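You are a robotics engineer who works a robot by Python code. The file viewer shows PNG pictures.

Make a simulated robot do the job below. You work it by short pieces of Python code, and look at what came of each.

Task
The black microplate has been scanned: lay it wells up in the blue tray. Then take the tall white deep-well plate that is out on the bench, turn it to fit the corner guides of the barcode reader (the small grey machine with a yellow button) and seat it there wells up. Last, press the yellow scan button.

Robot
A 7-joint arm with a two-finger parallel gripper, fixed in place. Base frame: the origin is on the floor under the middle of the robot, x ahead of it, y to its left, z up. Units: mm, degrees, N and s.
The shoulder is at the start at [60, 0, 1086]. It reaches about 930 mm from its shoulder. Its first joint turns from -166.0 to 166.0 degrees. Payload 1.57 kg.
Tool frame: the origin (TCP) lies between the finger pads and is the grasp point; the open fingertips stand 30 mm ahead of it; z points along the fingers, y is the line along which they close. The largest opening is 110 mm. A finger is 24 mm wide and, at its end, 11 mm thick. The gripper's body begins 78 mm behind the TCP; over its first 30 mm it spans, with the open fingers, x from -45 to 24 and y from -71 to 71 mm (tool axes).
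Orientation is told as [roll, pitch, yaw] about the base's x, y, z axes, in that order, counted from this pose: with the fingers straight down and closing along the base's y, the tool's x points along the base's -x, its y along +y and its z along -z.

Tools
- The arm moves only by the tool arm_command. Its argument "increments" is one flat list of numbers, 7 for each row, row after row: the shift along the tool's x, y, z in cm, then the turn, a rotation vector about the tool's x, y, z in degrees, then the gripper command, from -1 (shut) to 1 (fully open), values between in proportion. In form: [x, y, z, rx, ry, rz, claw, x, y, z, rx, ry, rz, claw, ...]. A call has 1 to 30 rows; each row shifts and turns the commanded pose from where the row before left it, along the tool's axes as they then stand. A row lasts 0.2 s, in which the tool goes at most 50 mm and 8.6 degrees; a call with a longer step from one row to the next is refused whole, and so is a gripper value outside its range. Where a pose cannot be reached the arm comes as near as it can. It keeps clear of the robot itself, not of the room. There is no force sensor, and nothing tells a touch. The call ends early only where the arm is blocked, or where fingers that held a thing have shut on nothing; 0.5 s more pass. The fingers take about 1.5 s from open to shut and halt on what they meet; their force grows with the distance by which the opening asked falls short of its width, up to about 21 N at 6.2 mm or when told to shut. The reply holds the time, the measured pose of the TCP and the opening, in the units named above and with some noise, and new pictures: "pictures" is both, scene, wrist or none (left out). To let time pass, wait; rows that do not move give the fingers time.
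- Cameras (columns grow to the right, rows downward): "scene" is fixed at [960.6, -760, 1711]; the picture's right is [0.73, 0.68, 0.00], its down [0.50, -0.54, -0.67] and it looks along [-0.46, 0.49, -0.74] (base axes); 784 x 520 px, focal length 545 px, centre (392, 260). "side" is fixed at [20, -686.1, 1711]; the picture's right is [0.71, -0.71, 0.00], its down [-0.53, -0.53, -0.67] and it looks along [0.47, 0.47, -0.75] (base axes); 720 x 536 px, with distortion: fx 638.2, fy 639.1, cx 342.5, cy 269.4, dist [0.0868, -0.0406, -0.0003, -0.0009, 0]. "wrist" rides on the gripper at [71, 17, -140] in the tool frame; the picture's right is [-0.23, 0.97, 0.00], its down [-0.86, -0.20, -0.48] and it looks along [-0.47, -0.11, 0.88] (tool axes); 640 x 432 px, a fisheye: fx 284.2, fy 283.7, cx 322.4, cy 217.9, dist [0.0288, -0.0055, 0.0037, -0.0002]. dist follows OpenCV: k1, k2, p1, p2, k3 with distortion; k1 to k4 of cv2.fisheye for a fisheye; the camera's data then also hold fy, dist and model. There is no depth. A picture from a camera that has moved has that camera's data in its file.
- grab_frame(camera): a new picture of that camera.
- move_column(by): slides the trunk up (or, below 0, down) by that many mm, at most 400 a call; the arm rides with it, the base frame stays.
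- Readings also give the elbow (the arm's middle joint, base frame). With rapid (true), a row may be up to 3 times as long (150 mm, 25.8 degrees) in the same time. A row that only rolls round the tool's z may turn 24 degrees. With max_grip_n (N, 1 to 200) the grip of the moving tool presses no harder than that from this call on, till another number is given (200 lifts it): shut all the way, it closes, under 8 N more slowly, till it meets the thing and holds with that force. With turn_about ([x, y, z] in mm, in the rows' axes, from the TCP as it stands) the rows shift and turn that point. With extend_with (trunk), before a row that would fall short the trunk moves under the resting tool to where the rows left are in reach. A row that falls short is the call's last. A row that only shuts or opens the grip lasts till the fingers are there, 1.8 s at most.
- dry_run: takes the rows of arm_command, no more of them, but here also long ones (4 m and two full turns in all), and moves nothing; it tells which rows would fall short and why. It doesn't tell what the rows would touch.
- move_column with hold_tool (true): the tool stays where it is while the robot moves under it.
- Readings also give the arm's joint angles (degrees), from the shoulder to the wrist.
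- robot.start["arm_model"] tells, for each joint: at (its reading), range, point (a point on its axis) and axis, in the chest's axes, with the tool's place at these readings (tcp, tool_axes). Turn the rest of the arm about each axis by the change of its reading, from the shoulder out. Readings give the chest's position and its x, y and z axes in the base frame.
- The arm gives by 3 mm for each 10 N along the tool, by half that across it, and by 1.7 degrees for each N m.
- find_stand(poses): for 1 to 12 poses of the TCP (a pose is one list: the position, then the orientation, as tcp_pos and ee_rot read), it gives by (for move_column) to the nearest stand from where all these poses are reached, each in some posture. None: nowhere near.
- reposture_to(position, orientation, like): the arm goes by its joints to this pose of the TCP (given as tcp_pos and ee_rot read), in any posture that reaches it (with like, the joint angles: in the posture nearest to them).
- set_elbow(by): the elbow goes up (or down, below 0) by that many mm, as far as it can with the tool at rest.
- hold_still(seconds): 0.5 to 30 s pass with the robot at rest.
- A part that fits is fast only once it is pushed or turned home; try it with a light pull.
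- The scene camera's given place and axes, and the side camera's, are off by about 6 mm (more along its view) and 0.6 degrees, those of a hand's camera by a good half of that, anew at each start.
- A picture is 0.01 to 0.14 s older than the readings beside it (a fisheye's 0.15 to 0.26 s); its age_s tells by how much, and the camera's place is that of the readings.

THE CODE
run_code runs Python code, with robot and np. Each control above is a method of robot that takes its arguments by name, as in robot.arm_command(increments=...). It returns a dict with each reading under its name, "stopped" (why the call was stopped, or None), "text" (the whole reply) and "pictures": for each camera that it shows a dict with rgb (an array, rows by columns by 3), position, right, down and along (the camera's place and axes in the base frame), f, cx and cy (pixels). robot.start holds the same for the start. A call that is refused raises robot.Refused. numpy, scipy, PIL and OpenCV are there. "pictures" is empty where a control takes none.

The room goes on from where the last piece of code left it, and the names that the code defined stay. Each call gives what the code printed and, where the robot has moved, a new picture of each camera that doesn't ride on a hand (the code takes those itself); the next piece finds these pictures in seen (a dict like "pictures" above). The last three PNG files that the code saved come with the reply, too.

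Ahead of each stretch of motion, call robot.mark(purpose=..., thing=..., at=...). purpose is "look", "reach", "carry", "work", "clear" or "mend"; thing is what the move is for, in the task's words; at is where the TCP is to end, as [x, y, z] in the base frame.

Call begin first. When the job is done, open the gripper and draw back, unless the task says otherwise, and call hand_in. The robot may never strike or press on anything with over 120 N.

Request:
begin()

```text
The code runs in /workdir/runs/start0.
t: 0.0
tcp_pos: [360.8, -205.4, 1164.5]
ee_rot: [0.0, -0.1, 0.1]
finger_gap: 110.1
joint angles: [37.4, -27.0, 38.4, 78.6, -14.9, 90.0, -22.4]
elbow: [57.0, 1.8, 1373.1]
trunk travel left (down, up): [-493.0, 97.0]
chest position: [-0.5, 0.6, 1087.1]
chest axes: [[1.0, 0.0, 0.0], [0.0, 1.0, 0.0], [0.0, 0.0, 1.0]]
at 0 s; pictures: scene, side
```

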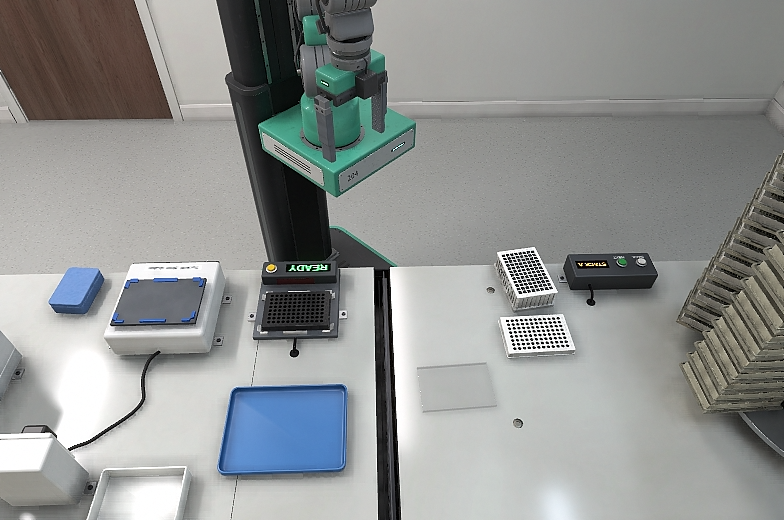

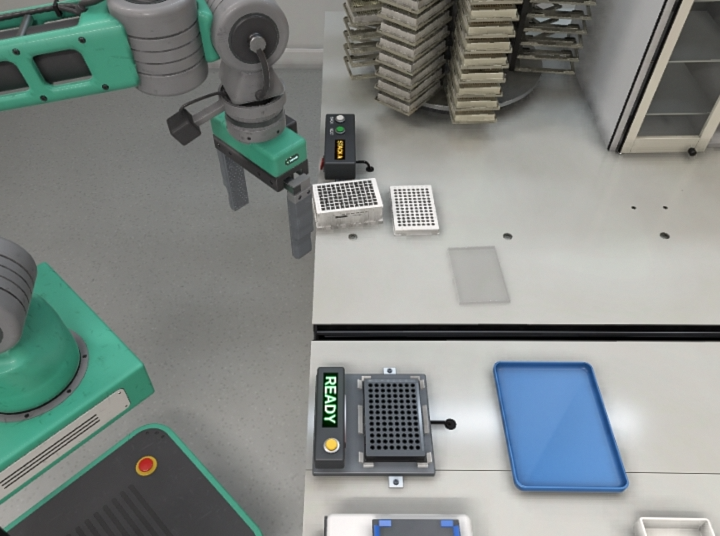

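```python
import numpy as np, cv2
from PIL import Image
s=robot.start
print(s.keys())
for k,v in s.items():
    if k!='pictures': print(k,v)
for c,p in s['pictures'].items():
    print(c,{k:v for k,v in p.items() if k!='rgb'})
def crop(p,box,z,name):
    im=Image.fromarray(p['rgb'] if isinstance(p,dict) else p).crop(box)
    im=im.resize((im.width*z,im.height*z),Image.BICUBIC); im.save(name)
S0=s['pictures']
crop(S0['scene'],(230,240,370,370),7,'a.png')
crop(S0['side'],(295,350,475,500),6,'b.png')
w=robot.grab_frame(camera='wrist')
print({k:v for k,v in w['pictures']['wrist'].items() if k!='rgb'})
W0=w['pictures']['wrist']
crop(W0,(0,0,640,432),2,'c.png')
```

```text
dict_keys(['stopped', 'text', 't', 'tcp_pos', 'ee_rot', 'finger_gap', 'joint angles', 'elbow', 'trunk travel left (down, up)', 'chest position', 'chest axes', 'pictures', 'arm_model'])
stopped None
text t: 0.0
tcp_pos: [360.8, -205.4, 1164.5]
ee_rot: [0.0, -0.1, 0.1]
finger_gap: 110.1
joint angles: [37.4, -27.0, 38.4, 78.6, -14.9, 90.0, -22.4]
elbow: [57.0, 1.8, 1373.1]
trunk travel left (down, up): [-493.0, 97.0]
chest position: [-0.5, 0.6, 1087.1]
chest axes: [[1.0, 0.0, 0.0], [0.0, 1.0, 0.0], [0.0, 0.0, 1.0]]
t 0.0
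tcp_pos [360.8, -205.4, 1164.5]
ee_rot [0.0, -0.1, 0.1]
finger_gap 110.1
joint angles [37.4, -27.0, 38.4, 78.6, -14.9, 90.0, -22.4]
elbow [57.0, 1.8, 1373.1]
trunk travel left (down, up) [-493.0, 97.0]
chest position [-0.5, 0.6, 1087.1]
chest axes [[1.0, 0.0, 0.0], [0.0, 1.0, 0.0], [0.0, 0.0, 1.0]]
arm_model {'at': [37.38, -27.02, 38.45, 78.62, -14.93, 89.95, -22.45], 'range': [[-164.0, 164.0], [-84.0, 118.0], [-26.0, 95.0], [2.0, 147.0], [-84.0, 84.0], [-115.0, 115.0], [-172.0, 172.0]], 'point': [[60.0, 0.0, -164.0], [60.0, 0.0, 0.1], [3.6, 43.1, 139.4], [57.1, 2.2, 285.4], [289.9, -175.6, 322.2], [361.3, -205.1, 322.1], [361.3, -205.1, 252.1]], 'axis': [[0.0, 0.0, -1.0], [0.6071, 0.7946, 0.0], [0.6071, 0.7946, 0.0], [0.6071, 0.7946, 0.0], [-0.0007, 0.0005, -1.0], [0.3819, 0.9242, 0.0002], [0.0001, 0.0002, -1.0]], 'slides': [False, False, False, False, False, False, False], 'tcp': [361.3, -205.1, 79.1], 'tool_axes': [[-1.0, 0.0, -0.0001], [0.0, 1.0, 0.0002], [0.0001, 0.0002, -1.0]]}
scene {'position': array([ 960.6, -760. , 1711. ]), 'right': array([0.735 , 0.6781, 0.    ]), 'down': array([ 0.5017, -0.5439, -0.6727]), 'along': array([-0.4561,  0.4944, -0.7399]), 'f': 545.0, 'cx': 392.0, 'cy': 260.0, 'age_s': 0.089}
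wrist {'position': array([ 290. , -190.6, 1303.7]), 'right': array([0.2281, 0.9736, 0.0018]), 'down': array([ 0.8551, -0.2012,  0.4779]), 'along': array([ 0.4657, -0.1075, -0.8785]), 'f': 284.2, 'cx': 322.4, 'cy': 217.9, 'fy': 283.7, 'dist': array([ 0.0288, -0.0055,  0.0037, -0.0002]), 'model': 'fisheye', 'age_s': 0.206}
side {'position': array([  20. , -686.1, 1711. ]), 'right': array([ 0.7091, -0.7051,  0.    ]), 'down': array([-0.526 , -0.5291, -0.6659]), 'along': array([ 0.4695,  0.4722, -0.7461]), 'f': 638.2, 'cx': 342.5, 'cy': 269.4, 'fy': 639.1, 'dist': array([ 0.0868, -0.0406, -0.0003, -0.0009,  0.    ]), 'model': 'radial', 'age_s': 0.055}
{'position': array([ 290. , -190.6, 1303.7]), 'right': array([0.2281, 0.9736, 0.0018]), 'down': array([ 0.8551, -0.2012,  0.4779]), 'along': array([ 0.4657, -0.1075, -0.8785]), 'f': 284.2, 'cx': 322.4, 'cy': 217.9, 'fy': 283.7, 'dist': array([ 0.0288, -0.0055,  0.0037, -0.0002]), 'model': 'fisheye', 'age_s': 0.206}
at 0 s; pictures: a.png, b.png, c.png
```

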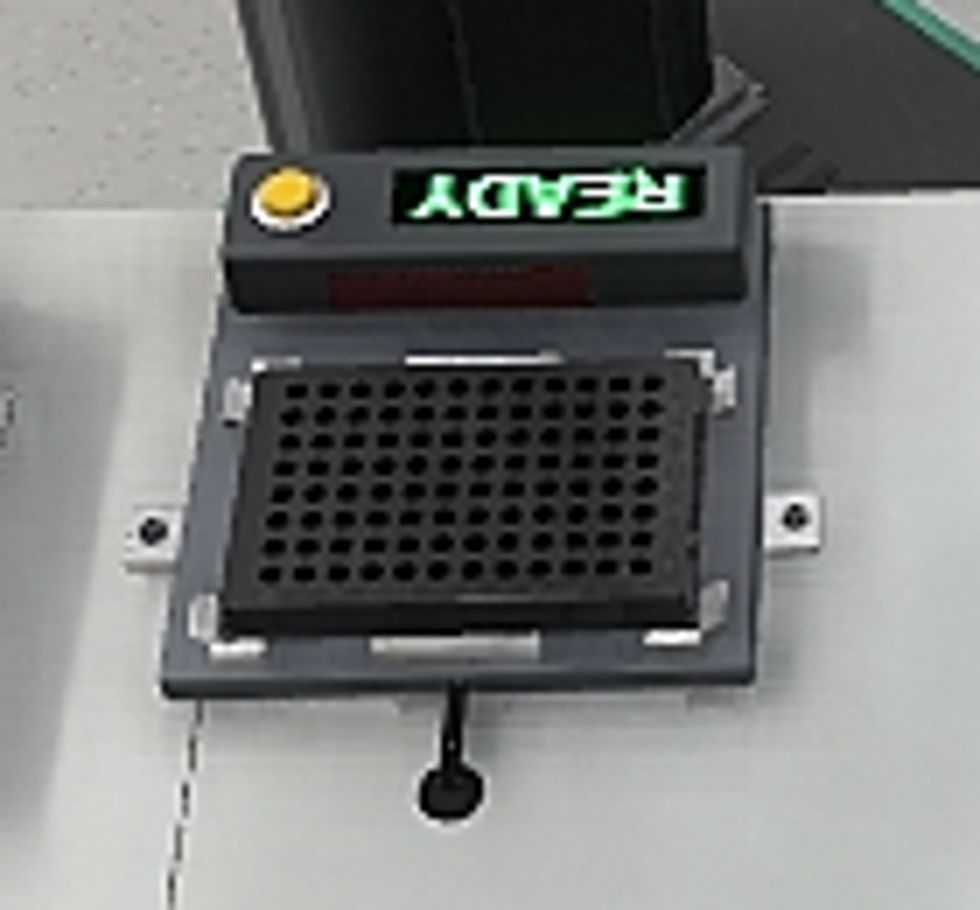

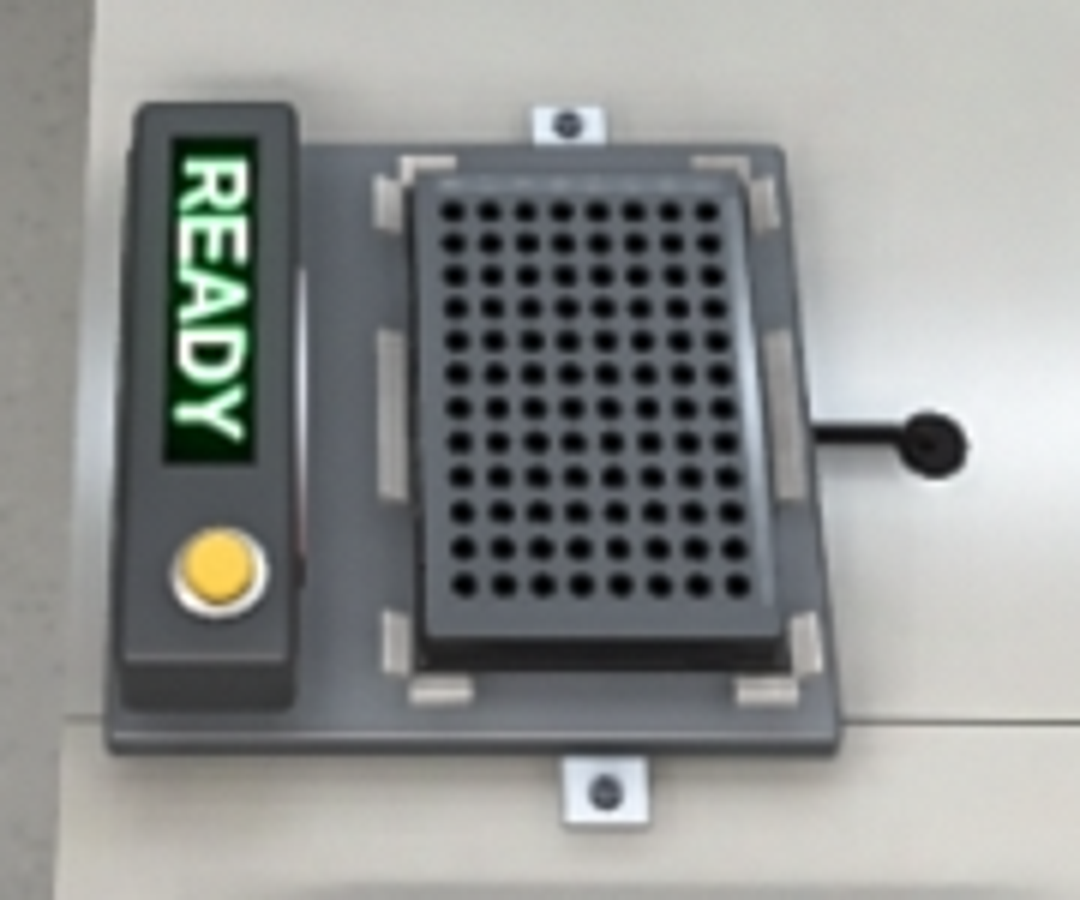

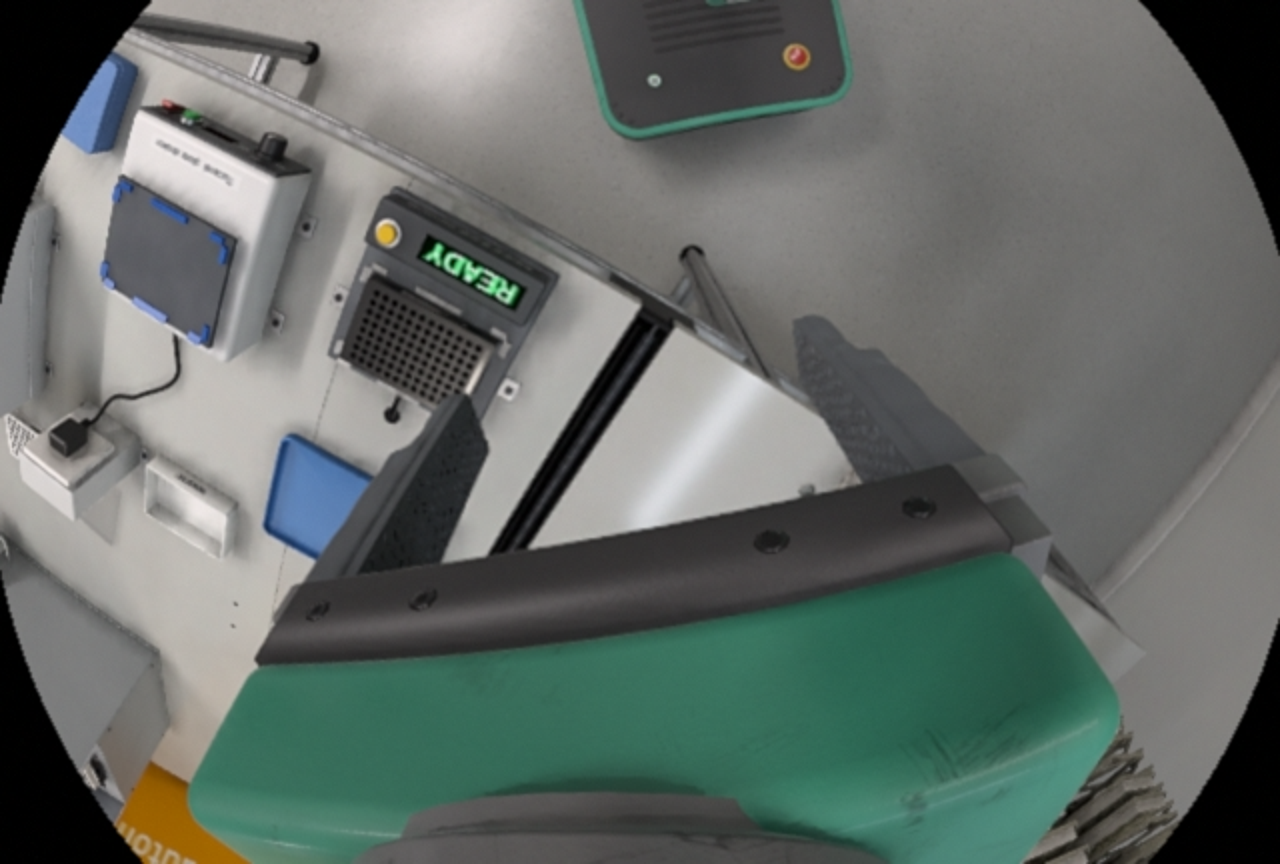

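```python
def avg(cam,n=8):
    ps=[robot.grab_frame(camera=cam)['pictures'][cam] for i in range(n)]
    p=dict(ps[-1]); p['rgb']=np.clip(np.mean([q['rgb'].astype(float) for q in ps],0)+.5,0,255).astype(np.uint8)
    for k in ('position','right','down','along'): p[k]=np.mean([q[k] for q in ps],0)
    return p
A0=avg('scene');B0=avg('side');W0=avg('wrist')
crop(A0,(475,235,595,370),8,'a.png')
crop(B0,(300,165,450,250),8,'b.png')
crop(W0,(150,80,300,230),7,'c.png')
```

```text
at 0 s; pictures: a.png, b.png, c.png
```

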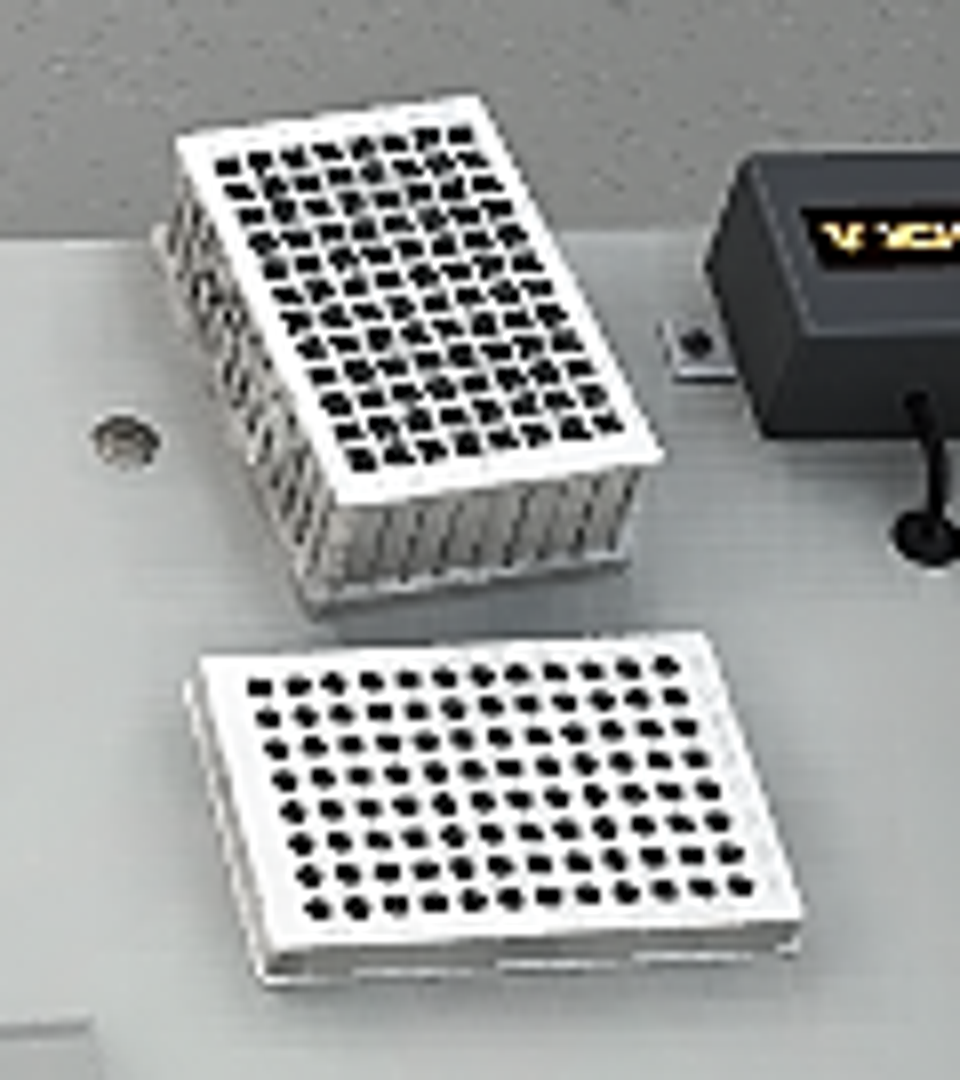

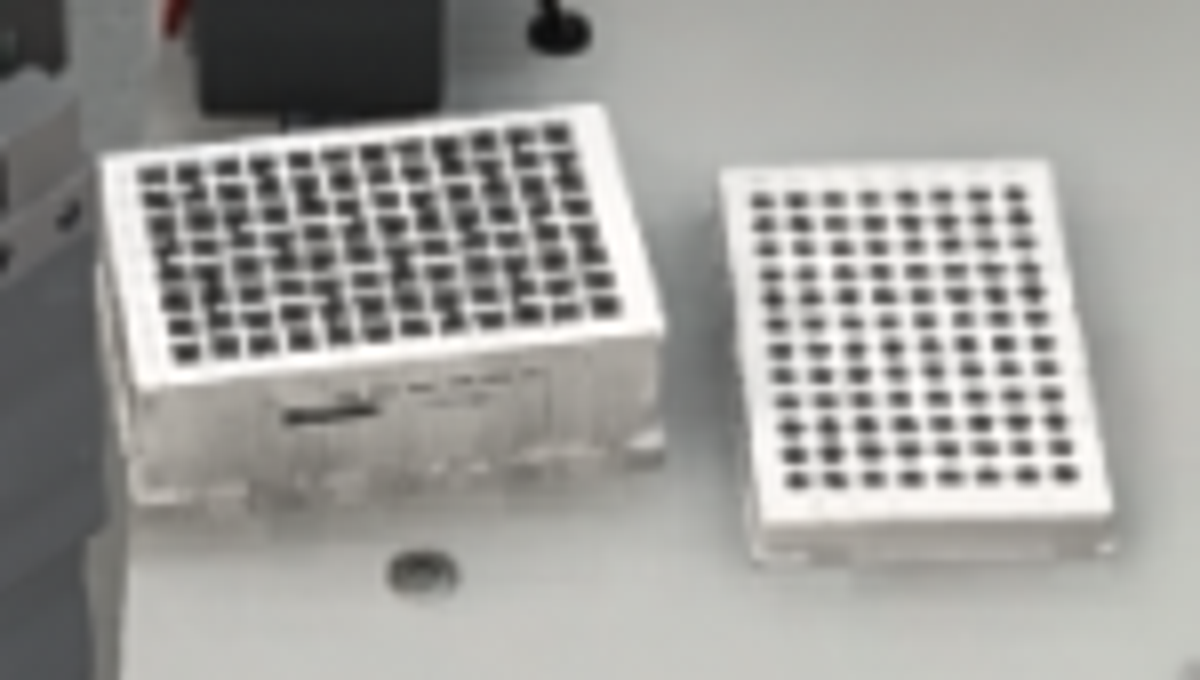

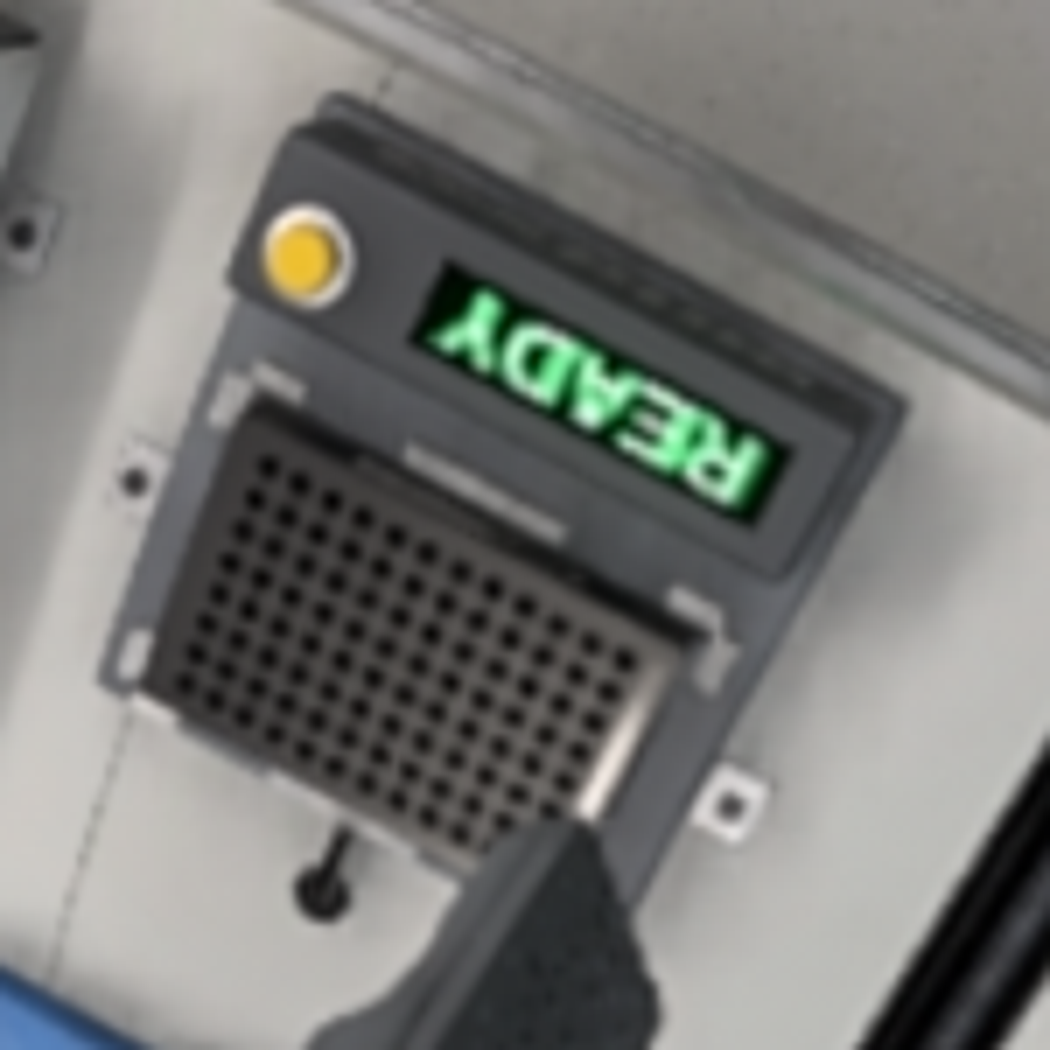

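```python
from scipy.spatial.transform import Rotation as Rot
from scipy.optimize import least_squares
def camR(p):
    R=np.array([p['right'],p['down'],p['along']],float); u,_,vt=np.linalg.svd(R); return u@vt
def Kof(p): return np.array([[p['f'],0,p['cx']],[0,p.get('fy',p['f']),p['cy']],[0,0,1.]])
def proj(p,X):
    X=np.atleast_2d(np.array(X,float)); Xc=(X-p['position'])@camR(p).T
    m=p.get('model'); K=Kof(p)
    if m=='fisheye':
        r=np.hypot(Xc[:,0],Xc[:,1]); th=np.arctan2(r,Xc[:,2]); k=p['dist']
        td=th*(1+k[0]*th**2+k[1]*th**4+k[2]*th**6+k[3]*th**8); sc=td/np.maximum(r,1e-9)
        x=Xc[:,0]*sc;y=Xc[:,1]*sc
    else:
        x=Xc[:,0]/Xc[:,2];y=Xc[:,1]/Xc[:,2]
        if m=='radial':
            k1,k2,p1,p2,k3=p['dist']; r2=x*x+y*y; d=1+k1*r2+k2*r2**2+k3*r2**3
            x,y=x*d+2*p1*x*y+p2*(r2+2*x*x),y*d+p1*(r2+2*y*y)+2*p2*x*y
    return np.c_[K[0,0]*x+K[0,2],K[1,1]*y+K[1,2]]
def ray(p,uv):
    uv=np.array(uv,float).reshape(-1,1,2); m=p.get('model'); K=Kof(p)
    if m=='fisheye': n=cv2.fisheye.undistortPoints(uv,K,np.array(p['dist'],float))
    else: n=cv2.undistortPoints(uv,K,np.array(p.get('dist',np.zeros(5)),float))
    n=n.reshape(-1,2); d=np.c_[n,np.ones(len(n))]@camR(p)
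    return d/np.linalg.norm(d,axis=1)[:,None]
def onz(p,uv,z):
    d=ray(p,uv); return p['position']+d*((z-p['position'][2])/d[:,2])[:,None]
def tri(obs):
    A=np.zeros((3,3));b=np.zeros(3)
    for p,uv in obs:
        d=ray(p,uv)[0];M=np.eye(3)-np.outer(d,d);A+=M;b+=M@p['position']
    X=np.linalg.solve(A,b)
    return X,[np.round(proj(p,X)[0]-uv,1) for p,uv in obs]
def cp(box,z): return lambda x,y:np.array([box[0]+x/z-.5,box[1]+y/z-.5])
a=cp((230,240),7);b=cp((295,350),6);c=cp((150,80),7)
a2=cp((475,235),8);b2=cp((300,165),8)
np.set_printoptions(precision=2,suppress=True,linewidth=150)
pts={'button':[(A0,a(288,191)),(B0,b(218,566)),(W0,c(301,260))],
'screwY':[(A0,a(153,531)),(B0,b(606,792)),(W0,c(134,482))],
'screwR':[(A0,a(795,517)),(B0,b(568,124)),(W0,c(730,807))],
'w1':[(A0,a(297,391)),(B0,b(464,585)),(W0,c(269,467))],
'w2':[(A0,a(653,384)),(B0,b(453,211)),(W0,c(626,660))],
'w3':[(A0,a(270,574)),(B0,b(738,585)),(W0,c(186,686))],
'w4':[(A0,a(641,567)),(B0,b(707,211))],
'grommet':[(A0,a(451,793)),(B0,b(933,445)),(W0,c(322,894))],
'd1':[(A0,a2(178,138)),(B0,b2(140,388))],
'd2':[(A0,a2(478,95)),(B0,b2(101,157))],
'd3':[(A0,a2(663,459)),(B0,b2(602,103))],
'd4':[(A0,a2(340,505)),(B0,b2(664,328))],
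'hole':[(A0,a2(126,441)),(B0,b2(423,573))],
'f1':[(A0,a2(260,688)),(B0,b2(797,481))],
'f2':[(A0,a2(666,666)),(B0,b2(763,201))],
'f3':[(A0,a2(741,886)),(B0,b2(1015,194))],
'f4':[(A0,a2(318,909)),(B0,b2(1065,473))],
'hole2':[(A0,(517.5,423)),(B0,(507.5,236))],
}
for k,o in pts.items(): print(k,*tri(o), tri(o[:2])[0])
```

```text
button [ 293.74 -390.16  898.13] [array([ 1.5, -1.2]), array([0.9, 2.5]), array([-0.3,  0.5])] [ 294.28 -390.92  899.36]
screwY [ 331.82 -476.71  856.46] [array([ 1.7, -1.2]), array([0.5, 2.9]), array([-0.3,  0.9])] [ 332.87 -477.7   858.67]
screwR [ 457.4  -351.83  855.89] [array([ 1.3, -1.7]), array([0.9, 3.2]), array([0.4, 1.2])] [ 458.77 -352.24  857.37]
w1 [ 337.46 -426.33  877.49] [array([ 1.6, -1.3]), array([0.8, 2.8]), array([-0.2,  0.8])] [ 338.34 -427.17  879.12]
w2 [ 407.47 -356.67  877.  ] [array([ 1.4, -1.6]), array([0.8, 3.1]), array([0.2, 1.2])] [ 408.71 -357.31  878.51]
w3 [ 382.1  -471.16  878.05] [array([ 1.8, -1.3]), array([0.7, 2.9]), array([-0.3,  0.9])] [ 383.08 -472.08  880.19]
w4 [ 453.44 -402.28  879.3 ] [array([ 1.6, -1.7]), array([1.8, 2.3])] [ 453.44 -402.28  879.3 ]
grommet [ 454.69 -474.54  852.12] [array([ 1.6, -1.5]), array([0.6, 3.3]), array([0.1, 1.3])] [ 456.08 -475.33  854.57]
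d1 [597.58 -42.35 892.58] [array([ 1.6, -2.4]), array([1.6, 2.8])] [597.58 -42.35 892.58]
d2 [646.17  23.01 892.96] [array([ 1.6, -2.4]), array([1.5, 2.7])] [646.17  23.01 892.96]
d3 [746.04 -50.14 893.48] [array([ 2. , -2.8]), array([1.7, 3. ])] [746.04 -50.14 893.48]
d4 [ 697.07 -116.1   894.49] [array([ 2. , -2.7]), array([1.8, 2.9])] [ 697.07 -116.1   894.49]
hole [ 631.27 -102.22  850.81] [array([ 1.7, -2.3]), array([1.7, 2.7])] [ 631.27 -102.22  850.81]
f1 [ 705.12 -153.22  865.17] [array([ 1.9, -2.6]), array([1.8, 2.8])] [ 705.12 -153.22  865.17]
f2 [772.91 -81.21 864.98] [array([ 2. , -2.7]), array([1.7, 2.8])] [772.91 -81.21 864.98]
f3 [ 818.72 -124.16  865.35] [array([ 2.2, -2.9]), array([1.8, 2.8])] [ 818.72 -124.16  865.35]
f4 [ 750.96 -196.67  866.28] [array([ 2.1, -2.7]), array([1.8, 2.7])] [ 750.96 -196.67  866.28]
hole2 [ 835.87 -308.82  853.42] [array([ 2.2, -2.7]), array([1.9, 2.5])] [ 835.87 -308.82  853.42]
at 0 s; pictures: none, as the robot has not moved
```

```python
from scipy import ndimage as ndi
G=np.array([[(i-5.5)*9,(j-3.5)*9] for j in range(8) for i in range(12)])
GC=np.array([[-49.5,31.5],[49.5,31.5],[-49.5,-31.5],[49.5,-31.5]])
def plate_pts(q,L=G,dz=0):
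    L=np.atleast_2d(np.array(L,float))
    t=np.radians(q[3]);u=np.array([np.cos(t),np.sin(t),0]);v=np.array([-np.sin(t),np.cos(t),0])
    X=np.array(q[:3])+L[:,:1]*u+L[:,1:2]*v+[0,0,dz]
    if L.shape[1]==3: X[:,2]+=L[:,2]
    return X
def fit1(p,uv,L,q0,fixz=False):
    f=lambda q:np.r_[(proj(p,plate_pts(q,L))-uv).ravel(),(q[2]-q0[2])*(100 if fixz else 1e-4)]
    r=least_squares(f,q0,loss='soft_l1',f_scale=.5); return r.x,np.sqrt(np.mean(r.fun**2))
def rect(p,q,ext=(80,60),s=6,dz=0):
    xs=np.arange(-ext[0]*s,ext[0]*s+1)/s;ys=-np.arange(-ext[1]*s,ext[1]*s+1)/s
    XX,YY=np.meshgrid(xs,ys);uv=proj(p,plate_pts(q,np.c_[XX.ravel(),YY.ravel()],dz)).astype(np.float32)
    return cv2.remap(p['rgb'],uv[:,0].reshape(XX.shape),uv[:,1].reshape(XX.shape),cv2.INTER_CUBIC)
def wells(p,q,s=6):
    im=rect(p,q,s=s).astype(float).mean(2)
    g=np.log(im+15); d=ndi.gaussian_filter(g,1.8*s)-ndi.gaussian_filter(g,3.6*s)
    out=[];val=[]
    for x,y in G:
        c0=int(round((x+80)*s));r0=int(round((60-y)*s));h=3*s
        w=d[r0-h:r0+h+1,c0-h:c0+h+1];r,cc=np.unravel_index(w.argmin(),w.shape)
        out.append([(c0-h+cc)/s-80,60-(r0-h+r)/s]);val.append(-w.min() if 0<r<2*h and 0<cc<2*h else 0)
    out=np.array(out);val=np.array(val)
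    ok=(val>0.35*np.median(val[val>0]))&(np.linalg.norm(out-G-np.median(out-G,0),axis=1)<1.5)
    return proj(p,plate_pts(q,out))[ok],G[ok]
def track(p,uv,L,q0):
    q,e=fit1(p,np.array(uv),np.array(L),q0)
    for i in range(2):
        uv,L=wells(p,q); q,e=fit1(p,uv,L,q)
    print(q,round(e,2),len(L)); return uv,L,q
OBS=[]
qb=[395,-414,877,45]
for ci,p in enumerate((A0,B0,W0)):
    n=3 if ci==2 else 4
    uv,L,q=track(p,[pts[k][ci][1] for k in ('w1','w2','w3','w4')[:n]],GC[:n],qb);OBS.append((ci,0,uv,L))
for ci,p in enumerate((A0,B0)):
    uv,L,q=track(p,[pts[k][ci][1] for k in ('f1','f2','f4','f3')],GC,[762,-139,865,46]);OBS.append((ci,1,uv,L))
uv,L,q=track(A0,[a2(461,136),a2(609,423),a2(228,166),a2(363,460)],GC,[672,-46,893,-36]);OBS.append((0,2,uv,L))
uv,L,q=track(B0,[b2(153,177),b2(557,133),b2(187,352),b2(606,306)],GC,[672,-46,893,-36]);OBS.append((1,2,uv,L))
def adj(p,d):
    r=dict(p);R=camR(p);R2=Rot.from_rotvec(np.radians(d[3:])).as_matrix()@R
    r['position']=p['position']+d[:3]@R; r['right'],r['down'],r['along']=R2; return r
names=['button','screwY','screwR','grommet','hole','hole2']
def res(x):
    cs=[adj(p,x[6*i:6*i+6]) for i,p in enumerate((A0,B0,W0))]
    Q=x[18:30].reshape(3,4);P=x[30:].reshape(-1,3)
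    r=[x[0:6]/[3.5,3.5,6,.35,.35,.35],x[6:12]/[3.5,3.5,6,.35,.35,.35],x[12:18]/[2,2,3,.2,.2,.2]]
    for ci,k,uv,L in OBS: r.append(((proj(cs[ci],plate_pts(Q[k],L))-uv)/.5).ravel())
    for k,X in zip(names,P):
        for ci,(p,uv) in enumerate(pts[k]): r.append((proj(cs[ci],X)[0]-uv)/.4)
    return np.concatenate(r)
x0=np.r_[np.zeros(18),qb,[762,-139,865,46],[672,-46,893,-36],np.concatenate([tri(pts[k])[0] for k in names])]
r=least_squares(res,x0);x=r.x;sd=np.sqrt(np.diag(np.linalg.inv(r.jac.T@r.jac)))
print(x[:18].reshape(3,6));print(x[18:30].reshape(3,4));print(sd[18:30].reshape(3,4));print(dict(zip(names,x[30:].reshape(-1,3))));print(np.sqrt(np.mean(r.fun**2)))
XB=x.copy()
A,B,W=[adj(p,x[6*i:6*i+6]) for i,p in enumerate((A0,B0,W0))]
Q=x[18:30].reshape(3,4)
Image.fromarray(np.vstack([rect(p,Q[0],(100,70),5) for p in (A,B)])).save('a.png')
Image.fromarray(np.vstack([rect(p,Q[2],(100,70),5) for p in (A,B)])).save('b.png')
```

```text
[ 394.29 -417.8   875.96   44.52] 0.08 96
[ 395.32 -411.62  882.21   45.08] 0.08 96
[ 393.85 -415.22  873.82   44.82] 0.09 93
[ 760.71 -141.17  857.74   46.59] 0.11 96
[ 760.15 -135.18  871.29   47.12] 0.07 96
[671.06 -50.19 888.55 -36.4 ] 0.16 96
[670.66 -42.36 898.83 -35.95] 0.18 96
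[[-1.38  0.68  0.86 -0.24 -0.22  0.37]
 [ 0.97  3.79  3.9   0.09 -0.01 -0.24]
 [ 1.14  0.86 -2.45 -0.   -0.15  0.01]]
[[ 394.28 -413.04  875.77   44.86]
 [ 760.89 -137.11  862.97   46.88]
 [ 670.51  -45.07  892.33  -36.23]]
[[2.15 2.01 2.4  0.17]
 [2.44 2.29 2.73 0.2 ]
 [2.53 2.2  2.74 0.21]]
{'button': array([ 293.16, -389.28,  896.38]), 'screwY': array([ 331.28, -475.73,  854.61]), 'screwR': array([ 457.09, -350.54,  854.29]), 'grommet': array([ 454.31, -473.38,  850.29]), 'hole': array([ 630.18, -100.81,  849.3 ]), 'hole2': array([ 835.08, -306.45,  848.93])}
0.23172468817027175
at 0 s; pictures: a.png, b.png
```

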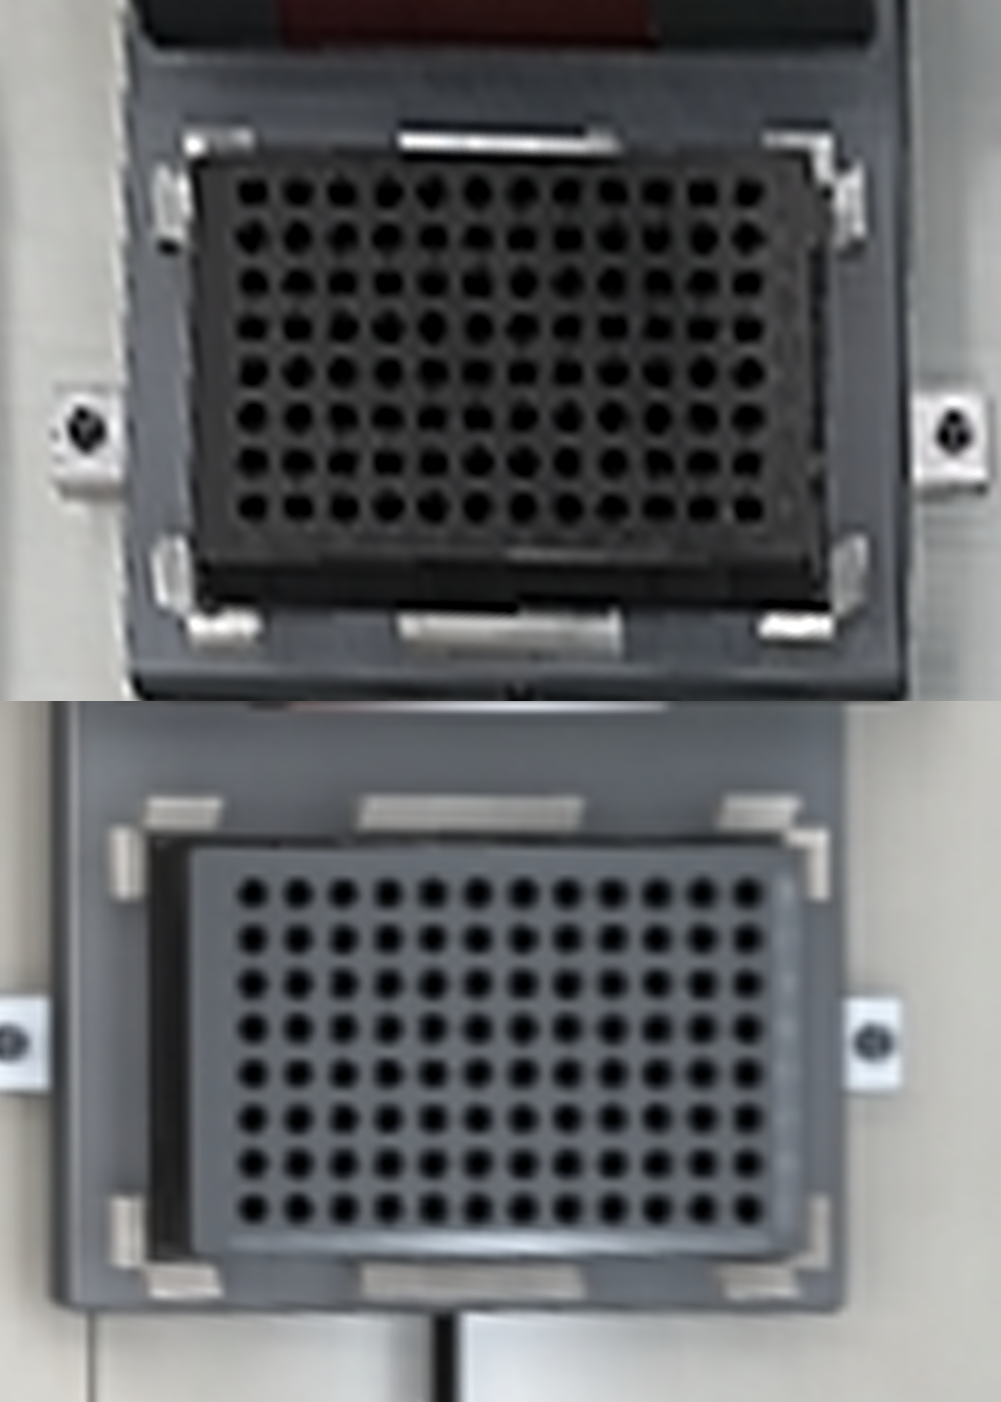

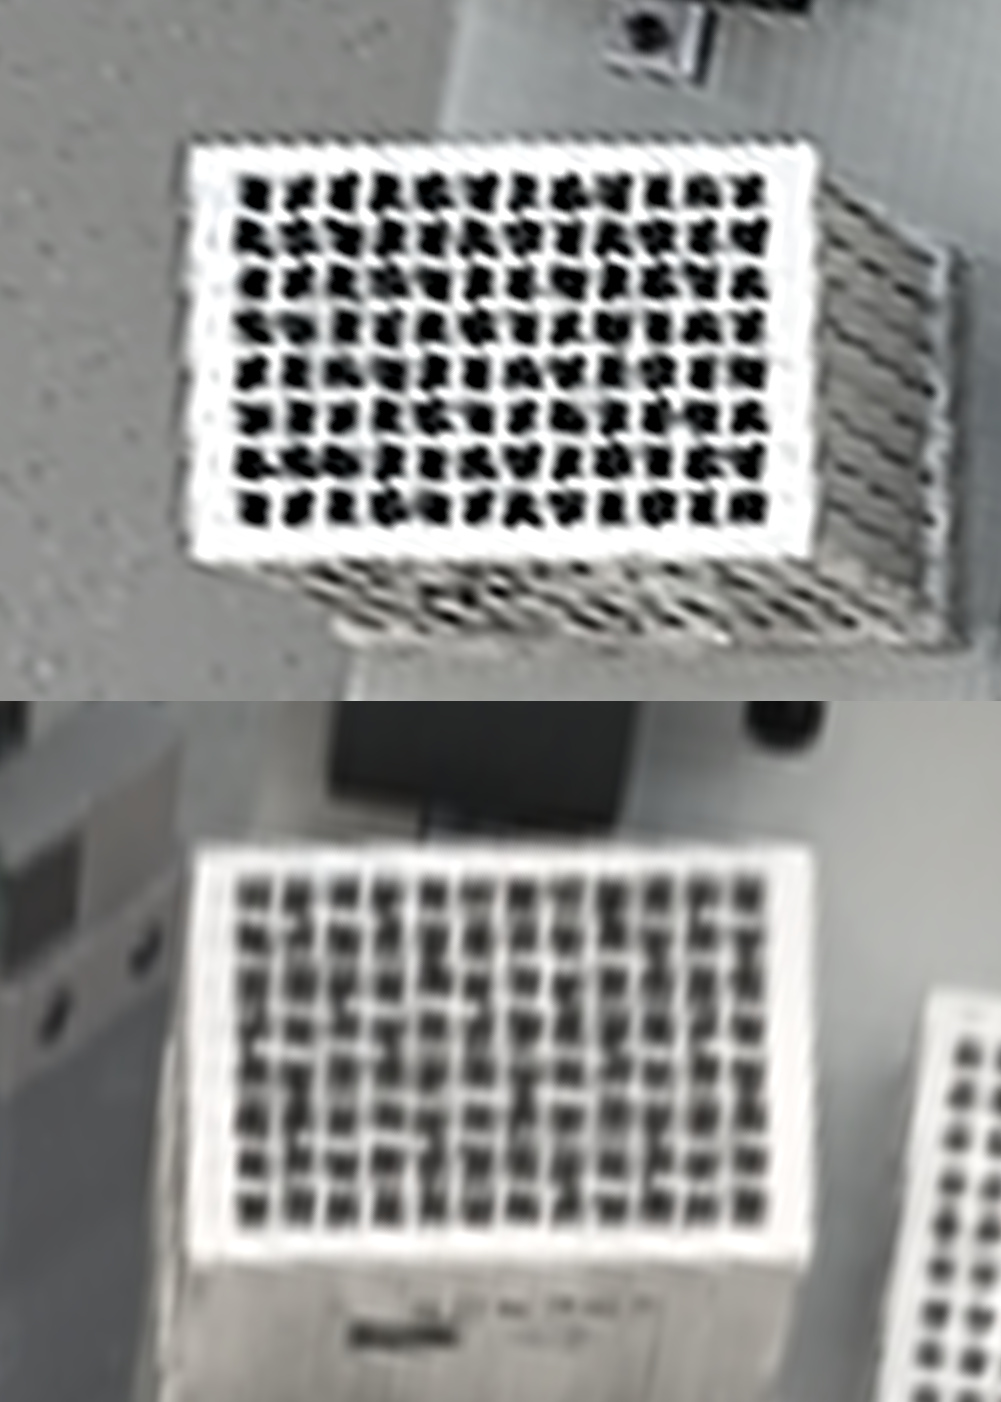

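```python
def loc(X,q):
    t=np.radians(q[3]);d=np.atleast_2d(X)-q[:3]
    return np.c_[d@[np.cos(t),np.sin(t),0],d@[-np.sin(t),np.cos(t),0],d[:,2]]
for n,o in {'head top -u inner':[(A,a(224,256)),(B,b(293,660)),(W,c(229,275))],
 'head top +u inner':[(A,a(741,247)),(B,b(296,104))],
 'head top -u outer':[(A,a(238,156)),(B,b(121,660)),(W,c(293,130))],
 'base -u -v':[(A,a(163,675)),(B,b(840,738)),(W,c(100,682))],
 'base +u -v':[(A,a(755,665)),(B,b(782,146))],
 'midguide -v -u':[(A,a(372,648)),(B,b(798,497))],
 'midguide -v +u':[(A,a(538,645)),(B,b(785,331))],
 'midguide +v -u':[(A,a(407,357)),(B,b(386,497)),(W,c(408,448))],
 'midguide +v +u':[(A,a(560,355)),(B,b(384,331)),(W,c(566,524))],
 }.items():
    X,e=tri(o);print(n,X,loc(X,Q[0]),e)
Image.fromarray(np.vstack([rect(p,[530,-560,850,45],(160,120),2) for p in (A,B)])).save('a.png')
crop(A0,(205,370,360,490),6,'b.png');crop(B0,(480,350,640,505),6,'c.png')
```

```text
head top -u inner [ 291.57 -413.1   886.62] [[-72.84  72.4   10.86]] [array([0.1, 0.2]), array([-0.9,  0.1]), array([-0.3,  0.5])]
head top +u inner [ 396.39 -310.9   887.53] [[73.54 70.9  11.77]] [array([-0.1,  0.1]), array([-0.1, -0.2])]
head top -u outer [ 264.96 -386.28  887.31] [[-72.79 110.18  11.54]] [array([0.4, 0.2]), array([-0.2, -0.2]), array([-0.6, -0.2])]
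base -u -v [ 376.6  -505.71  860.6 ] [[-77.89 -53.22 -15.17]] [array([-0. ,  0.4]), array([-0.4, -0.5]), array([-0.3, -0.1])]
base +u -v [ 488.63 -395.25  859.75] [[ 79.43 -53.95 -16.02]] [array([-0.2,  0.3]), array([-0.3, -0.3])]
midguide -v -u [ 413.16 -463.17  865.69] [[-21.98 -48.86 -10.07]] [array([ 0., -0.]), array([0., 0.])]
midguide -v +u [ 444.92 -432.5   865.89] [[ 22.17 -49.52  -9.88]] [array([-0.,  0.]), array([-0. , -0.1])]
midguide +v -u [ 343.83 -393.44  867.04] [[-21.94  49.47  -8.73]] [array([-0.1,  0.4]), array([-0.2, -0.7]), array([-0.2, -0.3])]
midguide +v +u [ 374.09 -362.41  866.17] [[21.4  50.13 -9.59]] [array([-0.1,  0.2]), array([-0.7,  0.1]), array([-0.1,  0.6])]
at 0 s; pictures: a.png, b.png, c.png
```

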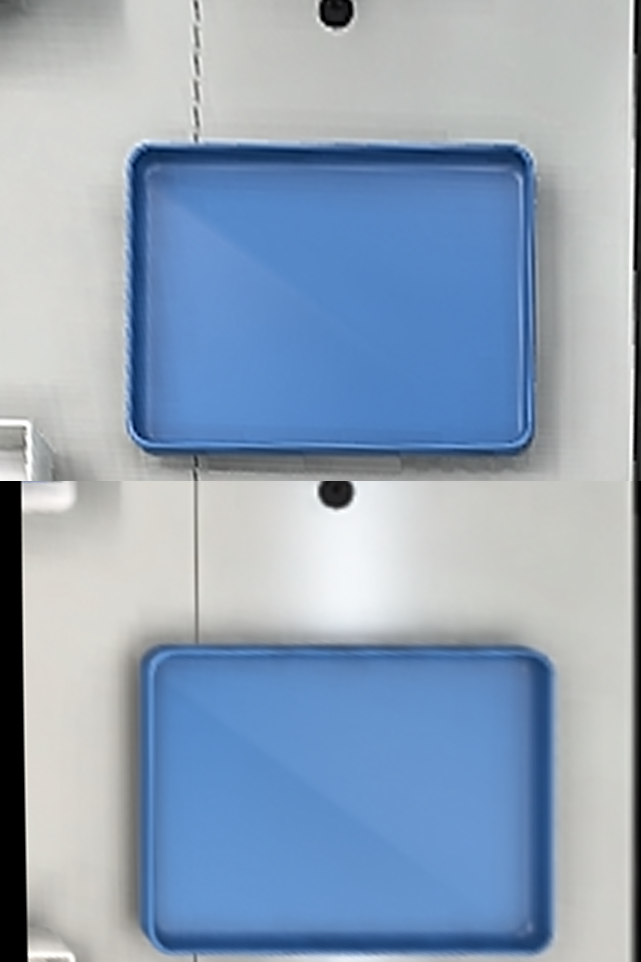

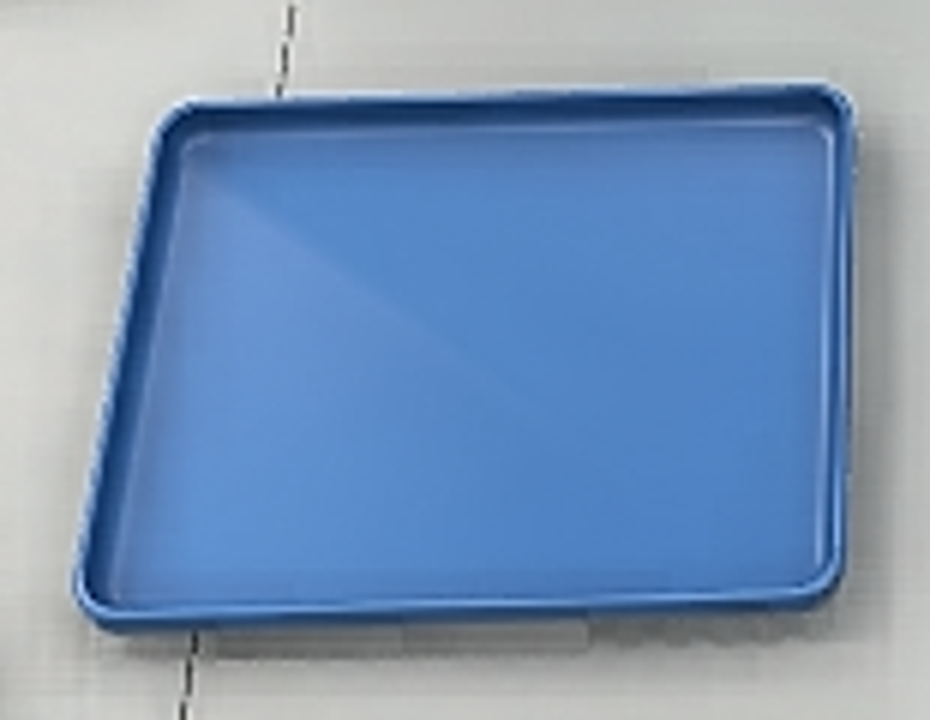

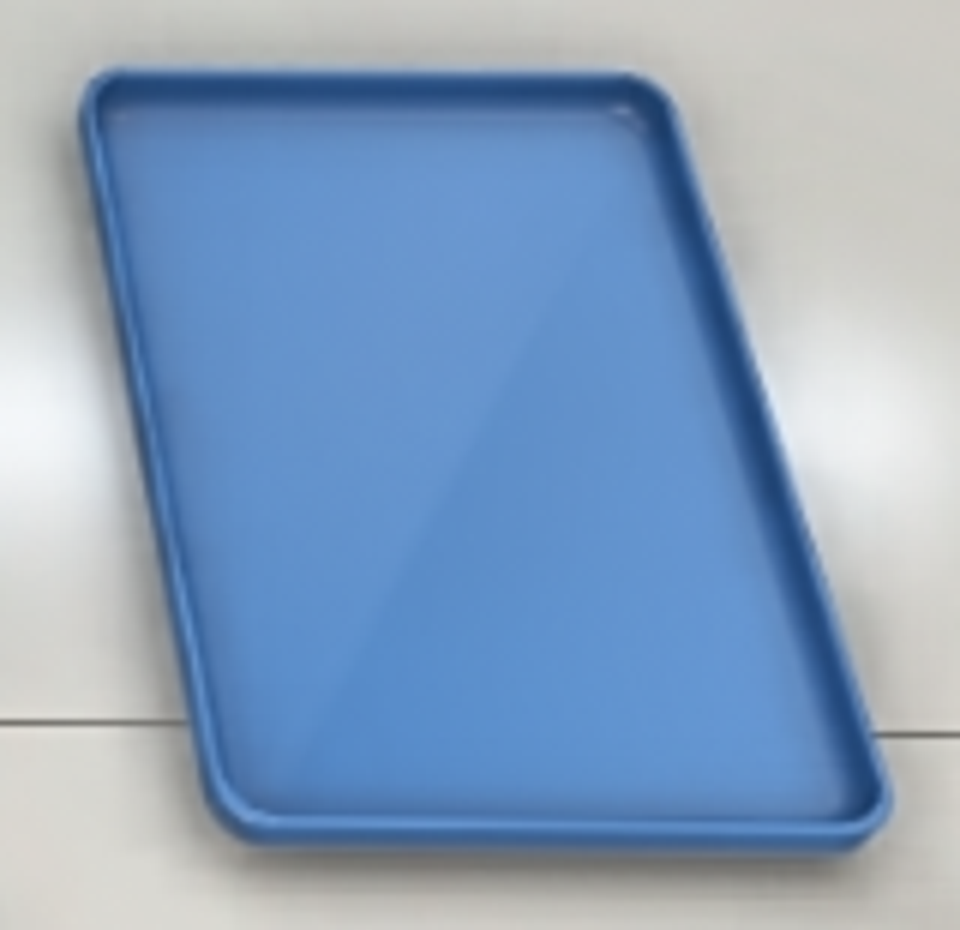

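```python
from scipy.spatial.transform import Slerp
from scipy.interpolate import make_interp_spline, BSpline
R0=np.diag([-1.,1,-1])
def Rof(rpy): return Rot.from_euler('xyz',rpy,degrees=True).as_matrix()@R0
CMD={'p':np.array([361.0,-205.3,1164.7]),'rpy':np.array([0.,0,0]),'g':110.}
def claw(g): return float(np.clip(g/55-1,-1,1))
def rows_of(poses,st=None):
    st=st or CMD;p=st['p'];R=Rof(st['rpy']);out=[]
    for P,rpy,g in poses:
        R2=Rof(rpy);P=np.array(P,float)
        out+=list(R.T@(P-p)/10)+list(Rot.from_matrix(R.T@R2).as_rotvec(degrees=True))+[claw(g)]
        p,R=P,R2
    return [float(v) for v in out]
def path(ctrl,rpy,g,step=40,rstep=7.5,turn=(0,1),gwin=(0,1),nmin=2,st=None):
    # smooth curve through control polygon, eased at both ends
    st=st or CMD
    C=np.array([st['p']]+[np.array(v,float) for v in ctrl]);k=min(2,len(C)-1)
    kn=np.r_[[0]*k,np.linspace(0,1,len(C)-k+1),[1]*k];D=BSpline(kn,C,k)(np.linspace(0,1,600))
    L=np.r_[0,np.cumsum(np.linalg.norm(np.diff(D,axis=0),axis=1))]+np.linspace(0,1e-6,600)
    rpy=np.array(rpy,float)
    for n in range(nmin,31):
        v=np.minimum(1,np.minimum(np.arange(n)+1,n-np.arange(n))/2.5);s=np.cumsum(v)/v.sum()
        P=np.c_[[np.interp(s*L[-1],L,D[:,i]) for i in range(3)]].T
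        f=np.clip((s-turn[0])/(turn[1]-turn[0]),0,1);O=st['rpy']+f[:,None]*(rpy-st['rpy'])
        if np.max(np.diff(np.r_[0,s]))*L[-1]<=step and np.max(np.diff(np.r_[0,f]))*np.linalg.norm(rpy-st['rpy'])<=rstep: break
    return [(P[i],O[i],g if s[i]>=gwin[0] else st['g']) for i in range(n)]
LOG=[]
def go(poses,**kw):
    r=robot.arm_command(increments=rows_of(poses),**kw)
    CMD.update(p=np.array(poses[-1][0],float),rpy=np.array(poses[-1][1],float),g=poses[-1][2])
    LOG.append(r);print('cmd',CMD['p'],CMD['rpy'],len(poses),'rows | got',r['tcp_pos'],r['ee_rot'],r['finger_gap'],r['joint angles'],r['chest position'],'stopped:',r['stopped'],'t',r['t']);return r
plan=[([394,-413,960],[0,0,45],100),([394,-413,898],[0,0,45],100),([394,-413,950],[0,0,45],100),([560,-577,950],[0,0,45],100),([560,-577,888],[0,0,45],100),([560,-577,960],[0,0,45],100),([670,-45,980],[0,0,143.8],100),([670,-45,900],[0,0,143.8],100),([670,-45,980],[0,0,143.8],100),([394,-413,980],[0,0,45],100),([394,-413,910],[0,0,45],100),([293,-389,920],[0,0,45],100)]
print(robot.dry_run(increments=rows_of(plan))['text'])
print(robot.find_stand(poses=[list(p)+list(o) for p,o,g in plan])['text'])
```

```text
would fall short: row 4, 5, 6, 7 (row 4: the arm is stretched; short by 81.0 mm and 0.0 degrees; another posture of the arm reaches the last pose; with extend_with the robot looks for a place from which the rows are in reach)
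by: None
at 0 s; pictures: scene, side
```

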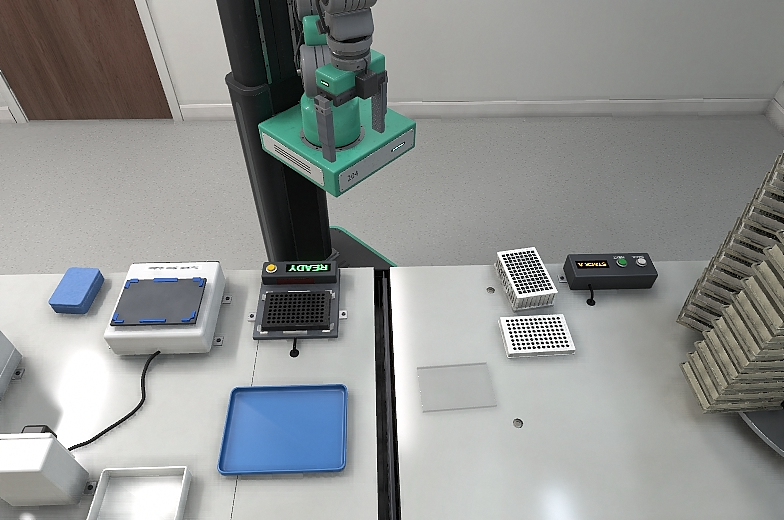

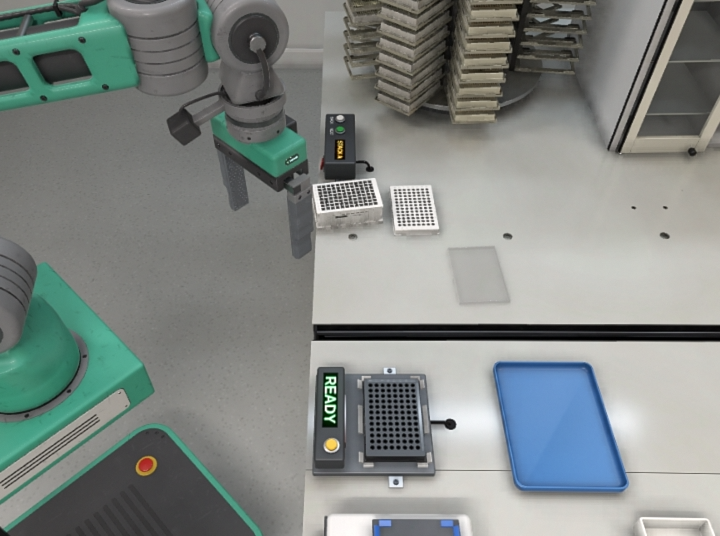

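```python
QT=np.array([560,-577,864,45.])
def grid(im,ext,s,d=10):
    im=im.copy()
    for x in range(-(ext[0]//d)*d,ext[0]+1,d):
        c_=int((x+ext[0])*s);im[:8 if x%50 else 18,c_]=[255,0,0]
    for y in range(-(ext[1]//d)*d,ext[1]+1,d):
        r_=int((ext[1]-y)*s);im[r_,:8 if y%50 else 18]=[255,0,0]
    return im
Image.fromarray(np.vstack([grid(rect(p,QT,(120,90),4),(120,90),4) for p in (A,B)])).save('a.png')
def tool2base(r,X):
    return np.array(r['tcp_pos'])+np.atleast_2d(X)@Rof(r['ee_rot']).T
def draw(p,Xs,box,z,name,closed=True):
    im=np.array(Image.fromarray(p['rgb']).crop(box).resize(((box[2]-box[0])*z,(box[3]-box[1])*z),Image.BICUBIC))
    for X in Xs:
        uv=((proj(p,X)-box[:2]+.5)*z).round().astype(np.int32)
        if len(uv)==1: cv2.circle(im,tuple(int(v) for v in uv[0]),3,(255,0,0),1)
        else: cv2.polylines(im,[uv],closed,(255,0,0),1,cv2.LINE_AA)
    Image.fromarray(im).save(name)
def fingers(r):
    h=r['finger_gap']/2
    return [tool2base(r,[[12,sg*h,-30],[12,sg*h,30],[12,sg*(h+11),30],[-12,sg*(h+11),30],[-12,sg*h,30],[12,sg*h,30],[-12,sg*h,30],[-12,sg*h,-30]]) for sg in(1,-1)]
draw(W,fingers(s),(140,130,520,310),3,'b.png')
draw(B,fingers(s),(200,120,340,270),6,'c.png')
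```

```text
at 0 s; pictures: a.png, b.png, c.png
```

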